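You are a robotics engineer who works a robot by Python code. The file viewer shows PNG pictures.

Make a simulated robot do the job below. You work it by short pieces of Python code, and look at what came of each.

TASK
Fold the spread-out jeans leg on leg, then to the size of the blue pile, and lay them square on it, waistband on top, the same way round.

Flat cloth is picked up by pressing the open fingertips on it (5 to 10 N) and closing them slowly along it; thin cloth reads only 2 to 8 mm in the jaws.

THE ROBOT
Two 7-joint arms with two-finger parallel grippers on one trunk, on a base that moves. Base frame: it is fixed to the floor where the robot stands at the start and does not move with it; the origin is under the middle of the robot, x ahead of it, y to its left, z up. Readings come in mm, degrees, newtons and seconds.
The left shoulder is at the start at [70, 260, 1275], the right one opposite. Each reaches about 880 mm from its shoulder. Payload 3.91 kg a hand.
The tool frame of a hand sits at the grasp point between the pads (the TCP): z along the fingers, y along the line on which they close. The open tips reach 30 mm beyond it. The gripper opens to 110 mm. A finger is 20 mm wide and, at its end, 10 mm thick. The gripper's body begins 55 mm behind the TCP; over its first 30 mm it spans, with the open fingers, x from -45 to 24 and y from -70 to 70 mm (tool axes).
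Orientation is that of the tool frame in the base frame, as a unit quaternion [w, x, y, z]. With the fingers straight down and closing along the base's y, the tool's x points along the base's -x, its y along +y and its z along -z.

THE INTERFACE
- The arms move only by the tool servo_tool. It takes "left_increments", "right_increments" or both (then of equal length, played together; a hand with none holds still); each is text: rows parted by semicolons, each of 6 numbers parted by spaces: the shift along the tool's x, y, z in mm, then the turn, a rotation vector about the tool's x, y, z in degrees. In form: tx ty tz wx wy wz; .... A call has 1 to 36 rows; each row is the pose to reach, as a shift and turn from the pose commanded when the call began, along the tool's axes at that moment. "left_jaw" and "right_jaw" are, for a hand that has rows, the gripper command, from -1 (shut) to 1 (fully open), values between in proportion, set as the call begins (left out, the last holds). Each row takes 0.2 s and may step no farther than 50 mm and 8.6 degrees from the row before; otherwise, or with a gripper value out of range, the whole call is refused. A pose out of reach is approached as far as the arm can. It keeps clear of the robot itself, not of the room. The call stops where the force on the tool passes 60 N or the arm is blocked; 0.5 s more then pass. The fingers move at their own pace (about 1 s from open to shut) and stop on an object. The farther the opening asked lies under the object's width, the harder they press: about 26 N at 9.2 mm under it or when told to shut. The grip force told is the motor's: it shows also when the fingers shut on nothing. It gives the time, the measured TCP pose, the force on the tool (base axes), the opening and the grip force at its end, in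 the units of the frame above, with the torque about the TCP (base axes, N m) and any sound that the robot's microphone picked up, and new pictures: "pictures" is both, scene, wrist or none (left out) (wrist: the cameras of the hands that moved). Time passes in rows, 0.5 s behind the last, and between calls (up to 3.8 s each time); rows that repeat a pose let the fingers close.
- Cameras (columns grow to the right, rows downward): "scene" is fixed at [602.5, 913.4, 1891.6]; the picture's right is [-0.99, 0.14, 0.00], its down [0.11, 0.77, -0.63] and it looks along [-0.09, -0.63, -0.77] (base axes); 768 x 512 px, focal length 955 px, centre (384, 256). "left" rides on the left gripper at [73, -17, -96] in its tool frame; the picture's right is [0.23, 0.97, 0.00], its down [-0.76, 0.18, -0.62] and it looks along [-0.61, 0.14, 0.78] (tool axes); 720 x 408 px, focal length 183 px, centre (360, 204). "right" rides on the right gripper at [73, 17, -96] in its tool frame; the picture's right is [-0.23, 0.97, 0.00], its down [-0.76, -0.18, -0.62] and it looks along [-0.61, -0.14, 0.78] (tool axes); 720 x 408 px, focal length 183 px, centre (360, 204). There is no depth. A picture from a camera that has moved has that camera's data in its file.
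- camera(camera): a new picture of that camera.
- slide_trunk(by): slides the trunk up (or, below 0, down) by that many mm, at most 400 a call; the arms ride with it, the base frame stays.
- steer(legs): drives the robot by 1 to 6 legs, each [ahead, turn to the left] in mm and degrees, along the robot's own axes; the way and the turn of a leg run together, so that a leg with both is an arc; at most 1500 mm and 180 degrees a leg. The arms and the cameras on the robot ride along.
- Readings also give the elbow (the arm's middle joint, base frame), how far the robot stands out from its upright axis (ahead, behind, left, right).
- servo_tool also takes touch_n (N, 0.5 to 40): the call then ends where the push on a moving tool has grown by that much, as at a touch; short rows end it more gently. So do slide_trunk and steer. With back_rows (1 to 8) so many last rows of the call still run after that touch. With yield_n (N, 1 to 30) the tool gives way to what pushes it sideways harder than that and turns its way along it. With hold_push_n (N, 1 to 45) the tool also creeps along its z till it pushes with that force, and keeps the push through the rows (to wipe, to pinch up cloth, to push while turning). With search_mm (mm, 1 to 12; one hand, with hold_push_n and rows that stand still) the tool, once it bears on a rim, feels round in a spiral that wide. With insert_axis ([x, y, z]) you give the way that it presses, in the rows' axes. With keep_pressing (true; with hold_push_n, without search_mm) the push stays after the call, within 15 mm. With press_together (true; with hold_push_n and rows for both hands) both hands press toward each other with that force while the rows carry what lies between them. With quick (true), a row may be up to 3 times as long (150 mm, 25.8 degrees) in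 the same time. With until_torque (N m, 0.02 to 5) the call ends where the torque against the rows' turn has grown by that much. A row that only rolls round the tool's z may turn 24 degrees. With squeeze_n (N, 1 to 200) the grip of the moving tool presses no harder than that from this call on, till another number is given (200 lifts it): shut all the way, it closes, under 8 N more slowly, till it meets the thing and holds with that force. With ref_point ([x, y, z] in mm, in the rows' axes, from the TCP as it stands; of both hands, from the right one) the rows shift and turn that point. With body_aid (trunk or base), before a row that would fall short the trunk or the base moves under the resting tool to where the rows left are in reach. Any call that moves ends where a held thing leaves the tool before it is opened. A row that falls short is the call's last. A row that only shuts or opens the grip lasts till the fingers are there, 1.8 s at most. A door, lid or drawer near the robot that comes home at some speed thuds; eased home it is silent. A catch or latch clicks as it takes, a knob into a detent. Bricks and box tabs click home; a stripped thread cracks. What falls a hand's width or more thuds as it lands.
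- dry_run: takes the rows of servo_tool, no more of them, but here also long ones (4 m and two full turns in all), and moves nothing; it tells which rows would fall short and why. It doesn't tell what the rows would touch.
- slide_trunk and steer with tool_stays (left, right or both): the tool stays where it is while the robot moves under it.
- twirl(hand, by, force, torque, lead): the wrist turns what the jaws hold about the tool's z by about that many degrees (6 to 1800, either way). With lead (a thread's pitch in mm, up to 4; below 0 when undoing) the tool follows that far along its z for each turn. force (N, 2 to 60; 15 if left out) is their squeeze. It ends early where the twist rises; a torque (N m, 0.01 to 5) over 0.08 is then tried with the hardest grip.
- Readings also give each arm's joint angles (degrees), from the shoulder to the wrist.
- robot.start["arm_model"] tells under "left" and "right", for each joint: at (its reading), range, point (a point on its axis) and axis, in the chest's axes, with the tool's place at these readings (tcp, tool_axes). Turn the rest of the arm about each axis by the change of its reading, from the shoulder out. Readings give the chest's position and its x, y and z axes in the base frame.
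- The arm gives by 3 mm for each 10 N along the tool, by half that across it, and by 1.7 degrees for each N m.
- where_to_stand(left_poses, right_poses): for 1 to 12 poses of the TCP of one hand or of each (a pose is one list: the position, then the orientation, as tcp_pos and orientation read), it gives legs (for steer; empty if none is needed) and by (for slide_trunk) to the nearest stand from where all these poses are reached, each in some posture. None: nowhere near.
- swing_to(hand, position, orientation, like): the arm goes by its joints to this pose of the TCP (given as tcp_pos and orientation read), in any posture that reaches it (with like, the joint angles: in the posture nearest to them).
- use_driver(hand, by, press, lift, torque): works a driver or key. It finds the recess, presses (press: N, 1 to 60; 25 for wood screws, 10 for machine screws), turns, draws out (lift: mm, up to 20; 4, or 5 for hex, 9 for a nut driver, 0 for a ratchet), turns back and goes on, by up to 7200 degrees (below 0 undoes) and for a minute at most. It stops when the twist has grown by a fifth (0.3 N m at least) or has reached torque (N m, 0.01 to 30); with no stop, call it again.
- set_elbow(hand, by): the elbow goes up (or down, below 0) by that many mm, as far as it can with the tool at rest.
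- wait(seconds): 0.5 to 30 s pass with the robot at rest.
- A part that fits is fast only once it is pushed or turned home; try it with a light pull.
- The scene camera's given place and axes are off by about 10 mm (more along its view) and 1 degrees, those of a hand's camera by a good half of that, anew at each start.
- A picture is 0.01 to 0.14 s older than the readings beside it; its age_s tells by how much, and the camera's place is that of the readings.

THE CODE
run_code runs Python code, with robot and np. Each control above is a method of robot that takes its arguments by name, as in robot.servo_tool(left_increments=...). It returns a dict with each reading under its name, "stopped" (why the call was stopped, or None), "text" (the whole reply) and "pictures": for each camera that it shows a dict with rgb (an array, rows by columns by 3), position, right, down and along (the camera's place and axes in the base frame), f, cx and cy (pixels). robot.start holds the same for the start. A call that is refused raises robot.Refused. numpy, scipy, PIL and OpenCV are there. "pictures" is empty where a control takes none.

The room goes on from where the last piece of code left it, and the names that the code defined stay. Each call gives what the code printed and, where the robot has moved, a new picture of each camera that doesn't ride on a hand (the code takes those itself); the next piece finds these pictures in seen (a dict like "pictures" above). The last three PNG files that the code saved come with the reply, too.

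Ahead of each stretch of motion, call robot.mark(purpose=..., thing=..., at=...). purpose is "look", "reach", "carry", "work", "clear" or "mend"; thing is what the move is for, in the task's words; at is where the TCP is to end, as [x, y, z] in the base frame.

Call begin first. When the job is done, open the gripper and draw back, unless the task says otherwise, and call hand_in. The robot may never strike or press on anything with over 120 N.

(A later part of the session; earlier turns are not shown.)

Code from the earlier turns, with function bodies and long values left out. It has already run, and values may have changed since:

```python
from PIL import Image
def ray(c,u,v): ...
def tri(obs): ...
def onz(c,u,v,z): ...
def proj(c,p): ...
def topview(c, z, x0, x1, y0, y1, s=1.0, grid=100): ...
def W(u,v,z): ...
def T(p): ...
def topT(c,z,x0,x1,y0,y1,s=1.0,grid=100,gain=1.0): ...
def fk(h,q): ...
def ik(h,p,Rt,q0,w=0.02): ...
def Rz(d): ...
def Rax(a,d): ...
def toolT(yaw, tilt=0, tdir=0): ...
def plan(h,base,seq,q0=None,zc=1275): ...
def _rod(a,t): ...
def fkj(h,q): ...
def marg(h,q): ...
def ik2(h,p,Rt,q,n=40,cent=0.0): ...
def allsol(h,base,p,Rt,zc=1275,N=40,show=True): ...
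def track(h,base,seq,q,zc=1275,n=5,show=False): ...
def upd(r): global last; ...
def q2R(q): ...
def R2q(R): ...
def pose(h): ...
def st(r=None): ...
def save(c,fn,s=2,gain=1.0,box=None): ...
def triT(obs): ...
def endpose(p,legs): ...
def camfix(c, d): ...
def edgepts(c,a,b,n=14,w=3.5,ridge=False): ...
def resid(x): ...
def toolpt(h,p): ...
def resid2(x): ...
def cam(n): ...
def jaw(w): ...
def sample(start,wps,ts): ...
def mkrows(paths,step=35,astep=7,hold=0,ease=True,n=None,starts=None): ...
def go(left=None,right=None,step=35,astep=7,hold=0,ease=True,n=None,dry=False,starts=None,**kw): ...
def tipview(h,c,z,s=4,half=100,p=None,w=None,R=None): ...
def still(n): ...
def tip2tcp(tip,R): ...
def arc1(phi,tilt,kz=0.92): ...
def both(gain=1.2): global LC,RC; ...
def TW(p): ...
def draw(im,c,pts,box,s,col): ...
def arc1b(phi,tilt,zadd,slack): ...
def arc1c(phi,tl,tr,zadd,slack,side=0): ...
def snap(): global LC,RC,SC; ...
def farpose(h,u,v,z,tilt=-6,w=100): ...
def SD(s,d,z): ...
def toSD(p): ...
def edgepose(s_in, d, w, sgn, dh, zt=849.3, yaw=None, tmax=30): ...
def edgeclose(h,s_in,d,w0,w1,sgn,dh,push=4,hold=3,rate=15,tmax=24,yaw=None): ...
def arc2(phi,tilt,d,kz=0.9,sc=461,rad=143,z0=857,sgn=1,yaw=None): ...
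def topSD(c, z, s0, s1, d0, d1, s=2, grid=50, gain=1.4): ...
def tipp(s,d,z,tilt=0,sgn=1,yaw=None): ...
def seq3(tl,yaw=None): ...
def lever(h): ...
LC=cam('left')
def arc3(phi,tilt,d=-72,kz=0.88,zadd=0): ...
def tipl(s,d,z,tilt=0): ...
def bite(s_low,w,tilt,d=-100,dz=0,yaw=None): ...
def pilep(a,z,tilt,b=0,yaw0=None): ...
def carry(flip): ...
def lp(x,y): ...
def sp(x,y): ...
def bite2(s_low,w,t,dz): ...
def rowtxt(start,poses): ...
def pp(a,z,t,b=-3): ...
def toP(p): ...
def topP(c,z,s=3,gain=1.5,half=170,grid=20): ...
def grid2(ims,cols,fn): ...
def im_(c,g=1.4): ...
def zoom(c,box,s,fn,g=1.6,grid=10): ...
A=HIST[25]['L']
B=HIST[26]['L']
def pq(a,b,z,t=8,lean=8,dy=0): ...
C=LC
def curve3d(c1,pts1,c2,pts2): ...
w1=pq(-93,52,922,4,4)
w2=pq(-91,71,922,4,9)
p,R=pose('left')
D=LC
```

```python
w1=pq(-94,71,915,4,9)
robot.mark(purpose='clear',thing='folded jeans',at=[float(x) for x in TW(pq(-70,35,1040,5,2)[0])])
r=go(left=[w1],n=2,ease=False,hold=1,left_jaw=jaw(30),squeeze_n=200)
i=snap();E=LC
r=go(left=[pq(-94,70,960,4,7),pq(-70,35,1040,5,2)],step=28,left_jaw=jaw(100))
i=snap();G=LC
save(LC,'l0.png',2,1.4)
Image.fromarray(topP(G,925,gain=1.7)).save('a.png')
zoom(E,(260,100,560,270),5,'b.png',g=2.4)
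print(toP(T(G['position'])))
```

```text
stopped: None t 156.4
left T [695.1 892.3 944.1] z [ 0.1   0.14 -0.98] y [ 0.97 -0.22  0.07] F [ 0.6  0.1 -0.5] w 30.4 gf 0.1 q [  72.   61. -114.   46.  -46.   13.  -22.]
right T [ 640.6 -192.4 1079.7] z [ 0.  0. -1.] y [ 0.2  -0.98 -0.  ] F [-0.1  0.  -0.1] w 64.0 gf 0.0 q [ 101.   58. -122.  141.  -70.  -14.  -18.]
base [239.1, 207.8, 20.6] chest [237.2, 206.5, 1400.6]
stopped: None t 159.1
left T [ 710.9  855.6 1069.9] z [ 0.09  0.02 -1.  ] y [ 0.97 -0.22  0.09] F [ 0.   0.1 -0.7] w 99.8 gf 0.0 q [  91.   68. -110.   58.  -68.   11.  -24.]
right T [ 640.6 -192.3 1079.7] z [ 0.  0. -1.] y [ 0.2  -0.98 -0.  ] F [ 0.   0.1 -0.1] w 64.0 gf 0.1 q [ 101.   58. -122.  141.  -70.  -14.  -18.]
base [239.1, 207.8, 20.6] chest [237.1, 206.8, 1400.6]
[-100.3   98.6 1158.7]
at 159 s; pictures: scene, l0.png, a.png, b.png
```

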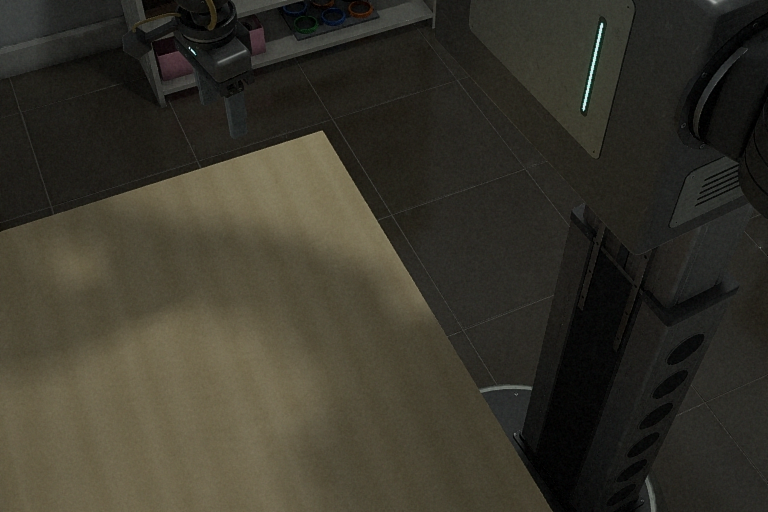

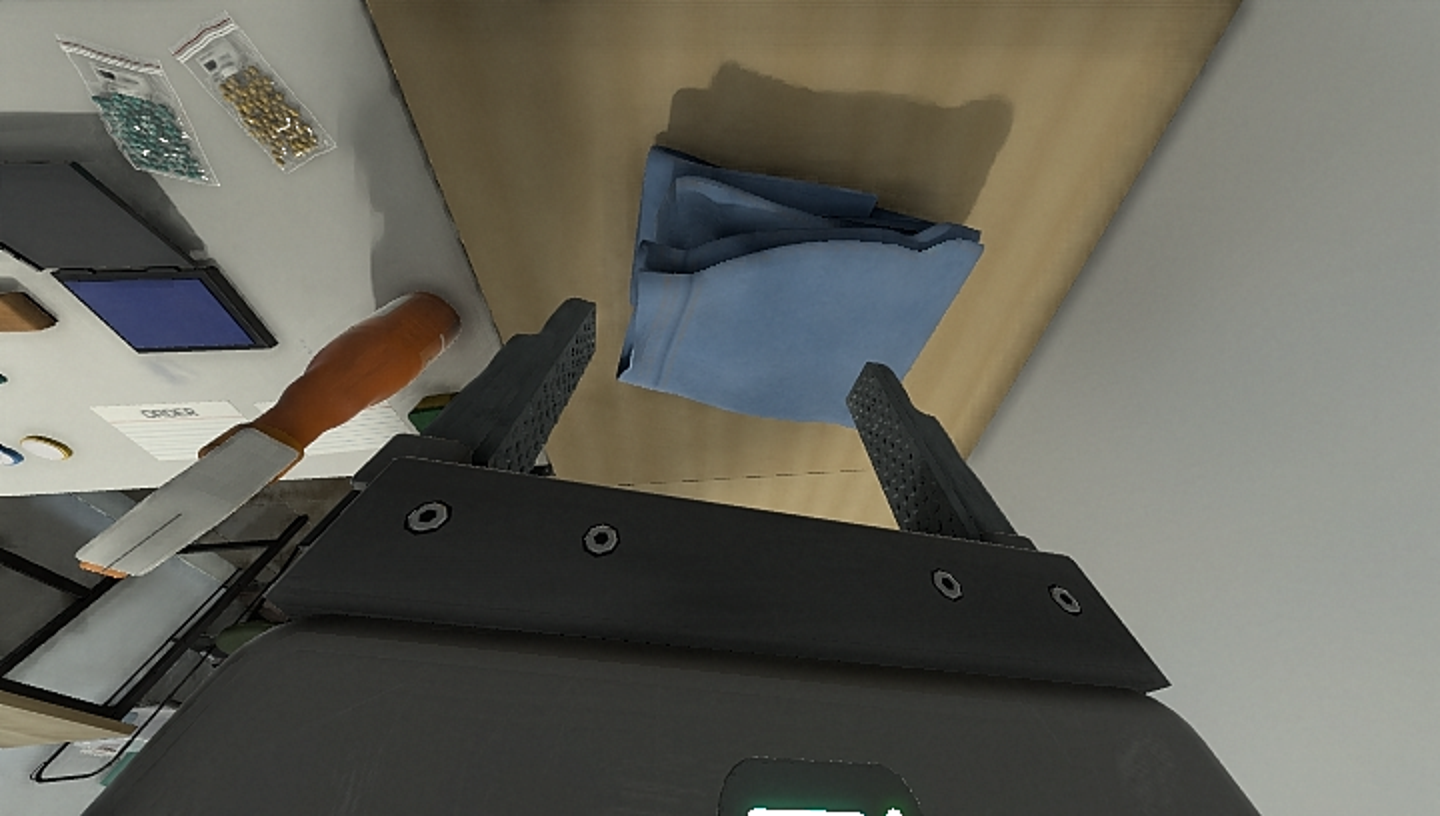

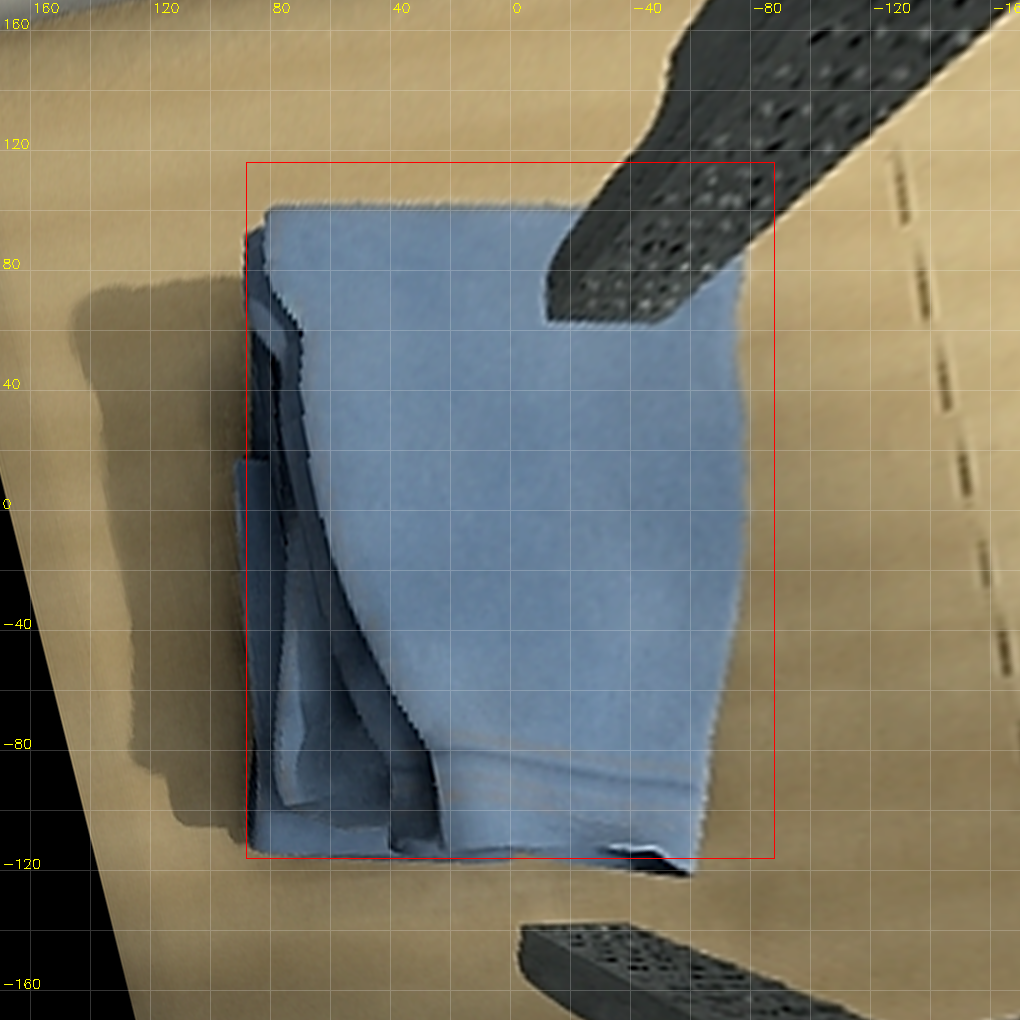

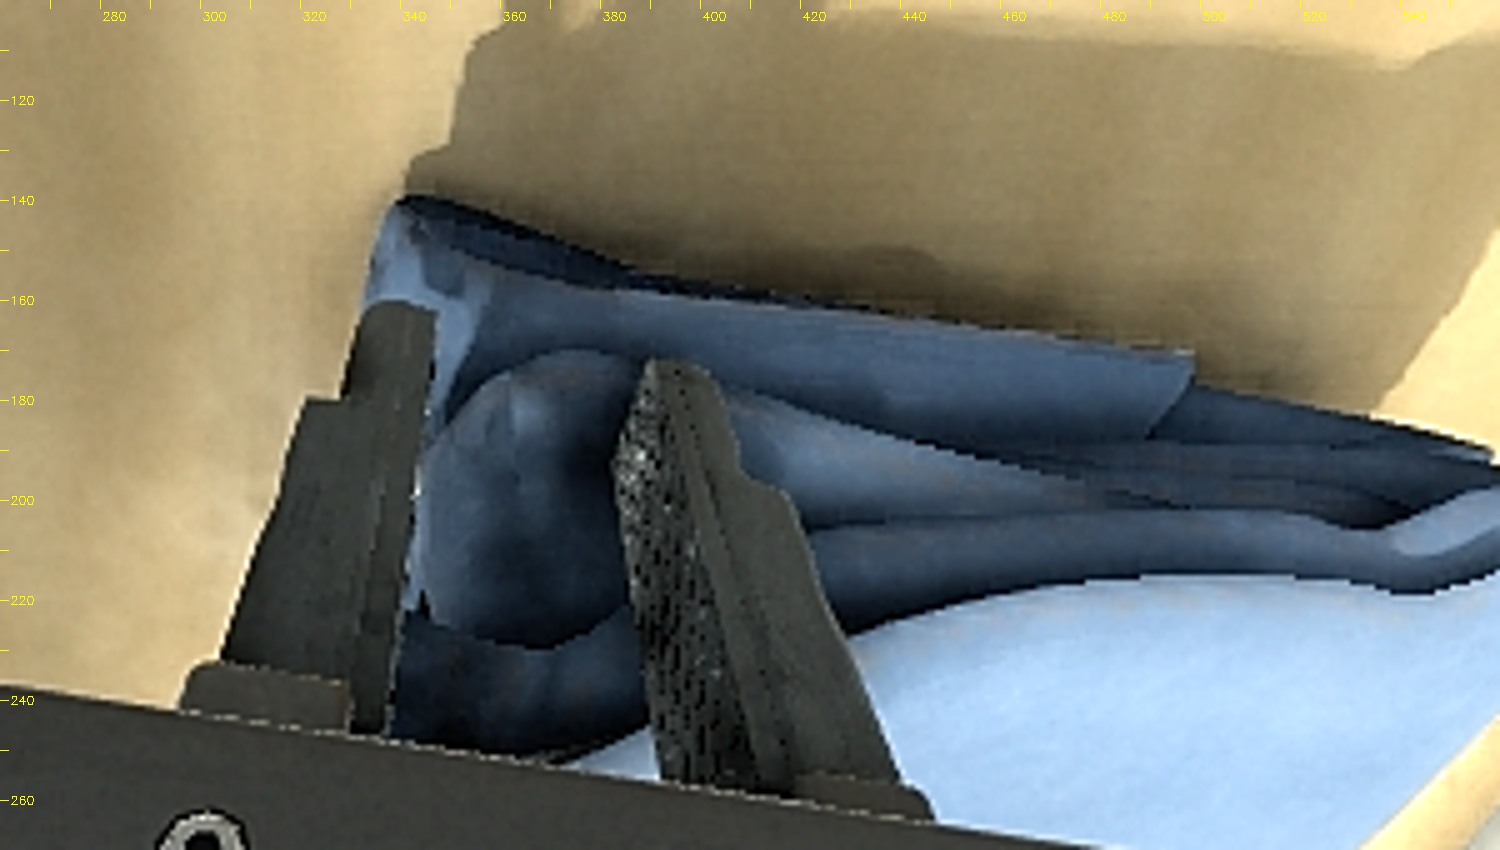

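```python
zoom(G,(295,20,515,225),6,'a.png',g=1.9)
Image.fromarray(topP(G,850.3,gain=1.8,half=200,s=2.5)).save('b.png')
print(toP(T(E['position'])))
```

```text
[-121.9  119.3 1040.7]
at 159 s; pictures: a.png, b.png
```

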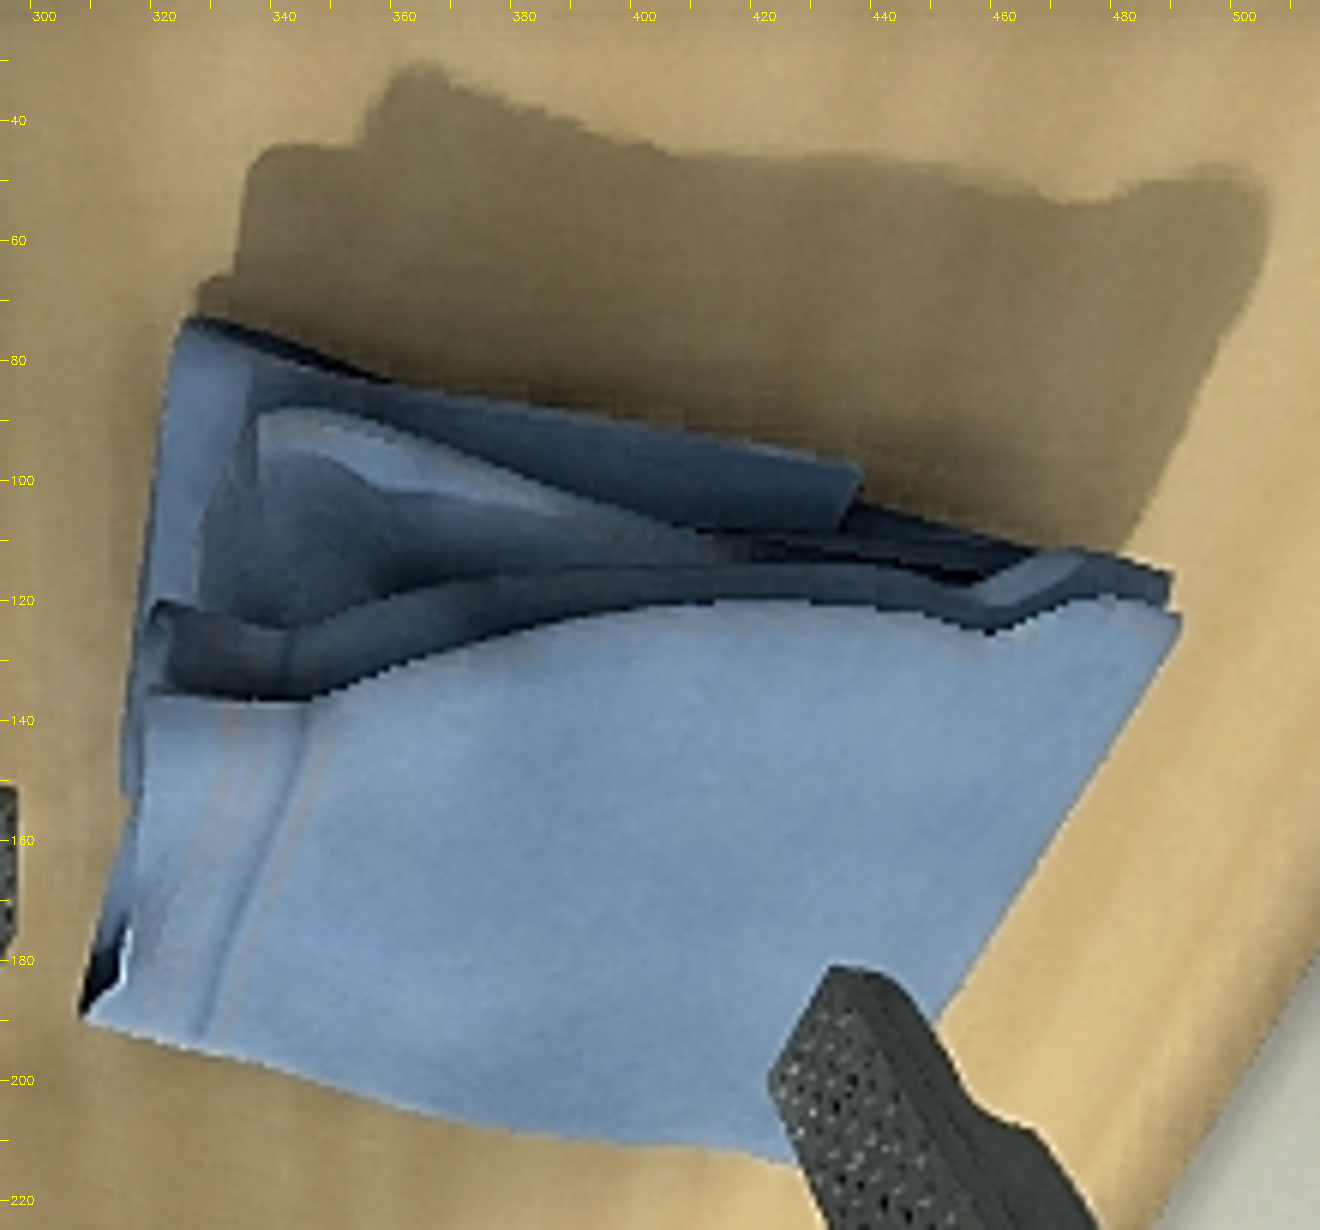

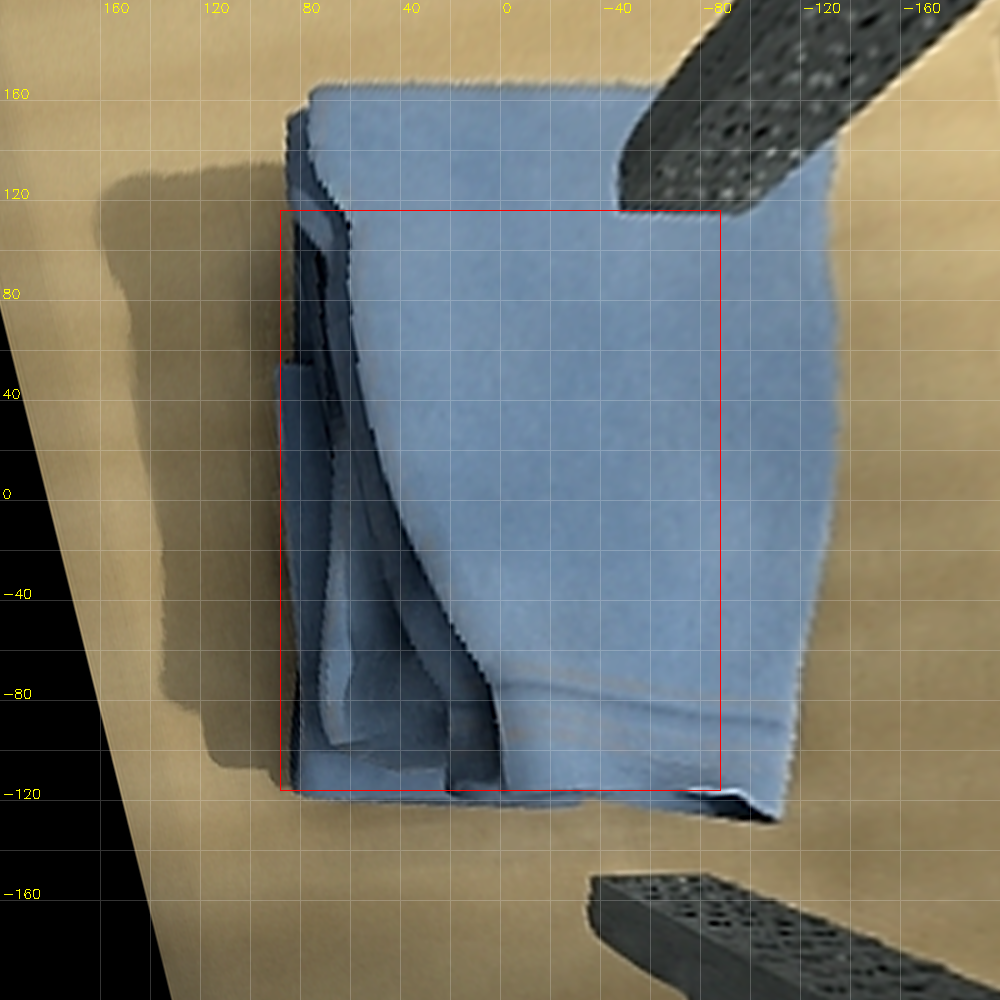

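```python
F={'wb2 corner':((342,222),(321,121)),'wb2 line':((369,230),(343,125)),'wb top line':((372,252),(346,136.5)),
'notch top':((545,219),(460,125.5)),'notch 2':((536,206),(457,118)),'hem corner pile':((498,170),(438.5,97.5)),'leg corner':((360,174),(340,89))}
for k,(a,b) in F.items():
    p,e=triT([(E,*a),(G,*b)]);print(k,toP(p),np.round(e,1))
for nm,u,v,z in [('near right',308,189,912),('wb line right',328,193,924),('right mid',390,210,925),('right far',427,214,925),('far left',492,123,930),('far mid',452,190,930)]:
    print(nm,toP(T(onz(G,u,v,z))))
```

```text
wb2 corner [-109.8   42.9  936. ] [2.5 2.5]
wb2 line [-88.4  43.5 941. ] [0.5 0.5]
wb top line [-84.5  35.2 952. ] [1.5 1.5]
notch top [ 51.9  71.3 935. ] [0.1 0.1]
notch 2 [ 50.6  77.2 925. ] [0. 0.]
hem corner pile [ 35.   92.2 887. ] [0.5 0.5]
leg corner [-97.2  74.4 912. ] [1.7 1.7]
near right [-123.6  -68.1  912. ]
wb line right [-92.6 -62.2 924. ]
right mid [ 14.3 -78.9 925. ]
right far [ 83.9 -77.3 925. ]
far left [ 95.4  81.7 930. ]
far mid [ 98.1 -20.  930. ]
at 159 s; pictures: none, as the robot has not moved
```

```python
tgt=pq(-70,-160,1110,5,20)
print(np.round(tgt[0]))
r=go(left=[tgt],dry=True)
if 'every row is in reach' in r['text']:
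    robot.mark(purpose='clear',thing='folded jeans',at=[float(x) for x in TW(tgt[0])])
    r=go(left=[tgt],step=35)
    i=snap();H_=LC
    save(LC,'l0.png',2,1.3)
    Image.fromarray(topP(H_,920,gain=1.5)).save('a.png')
    print(toP(T(H_['position'])))
```

```text
[ 668.  656. 1138.]
every row is in reach
stopped: None t 161.2
left T [ 667.5  655.2 1137.8] z [ 0.16  0.31 -0.94] y [ 0.97 -0.24  0.08] F [ 0.5 -0.3 -0.5] w 99.8 gf 0.0 q [ 116.   65. -128.  125.  -81.  -18.   40.]
right T [ 640.7 -192.8 1079.5] z [ 0.  0. -1.] y [ 0.2  -0.98 -0.  ] F [-0.2 -0.1  0.1] w 64.0 gf 0.0 q [ 101.   58. -122.  141.  -70.  -14.  -18.]
base [239.1, 207.8, 20.6] chest [237.5, 206.2, 1400.7]
[-100.2 -137.1 1242.1]
at 161 s; pictures: scene, l0.png, a.png
```

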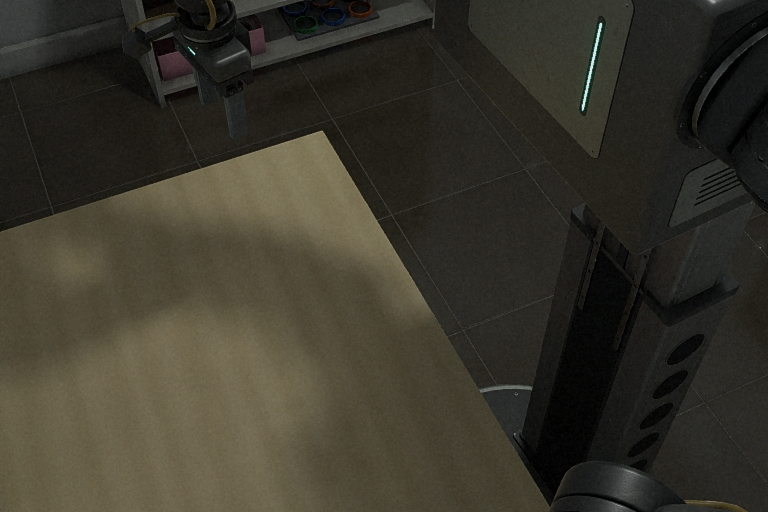

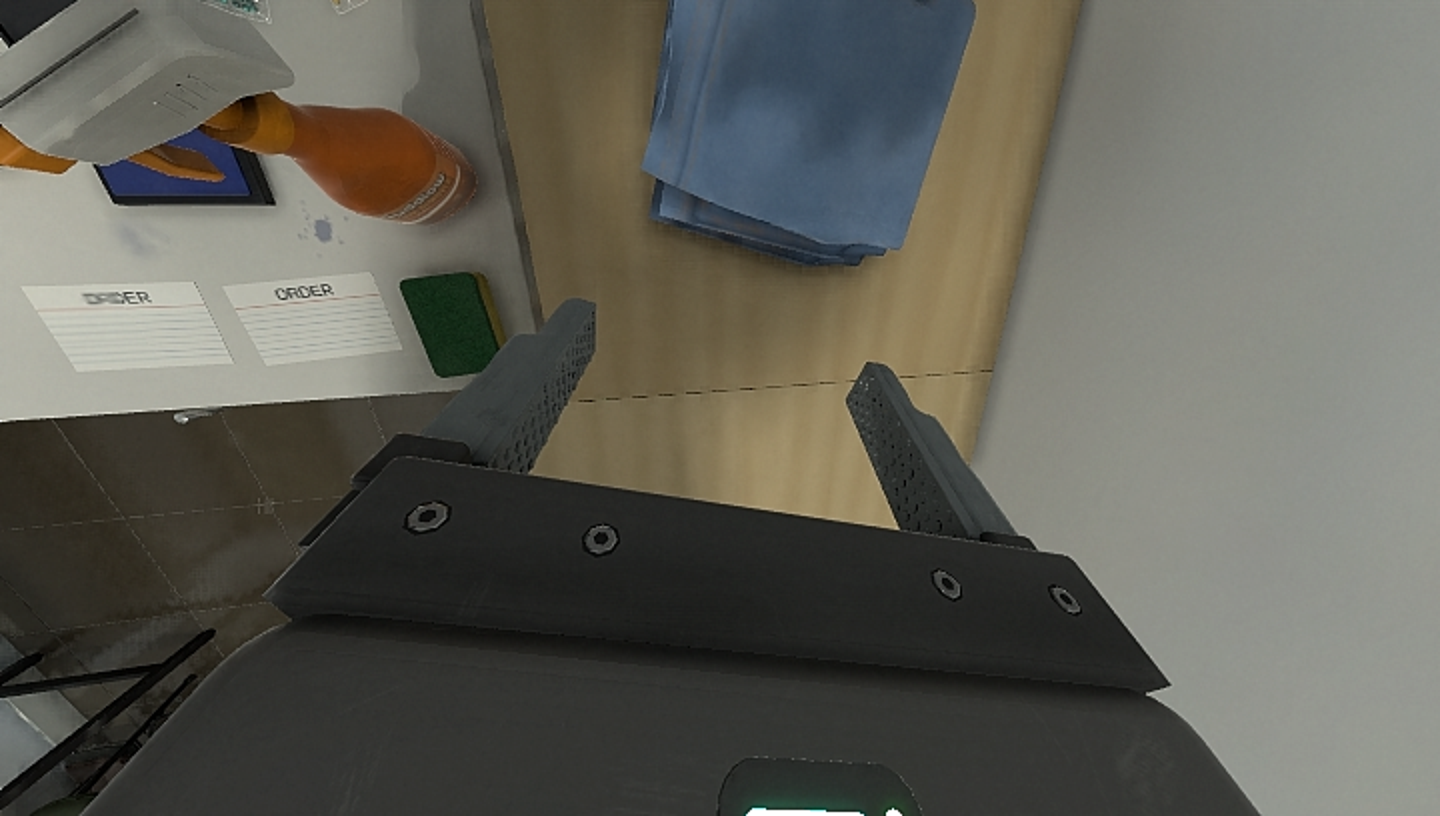

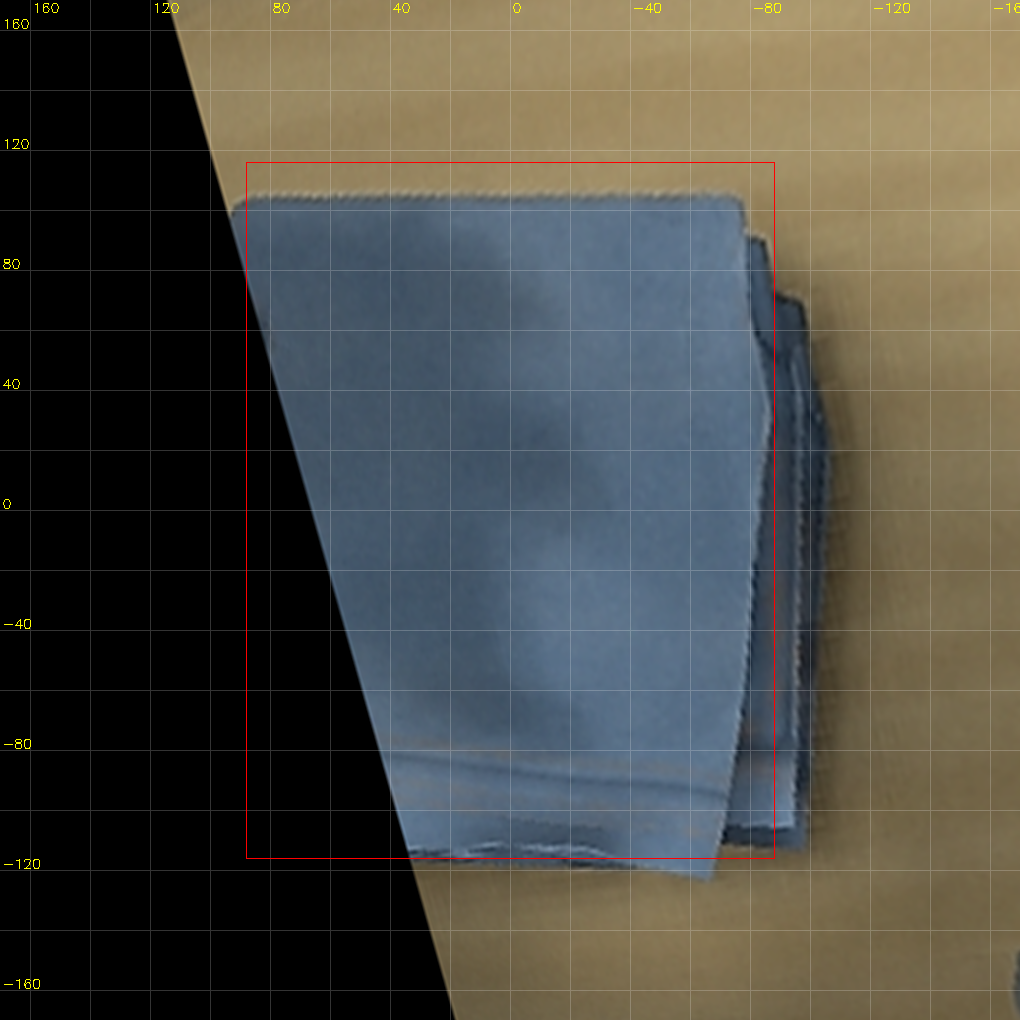

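Request:
hand_in()

```text
Handed in.
```

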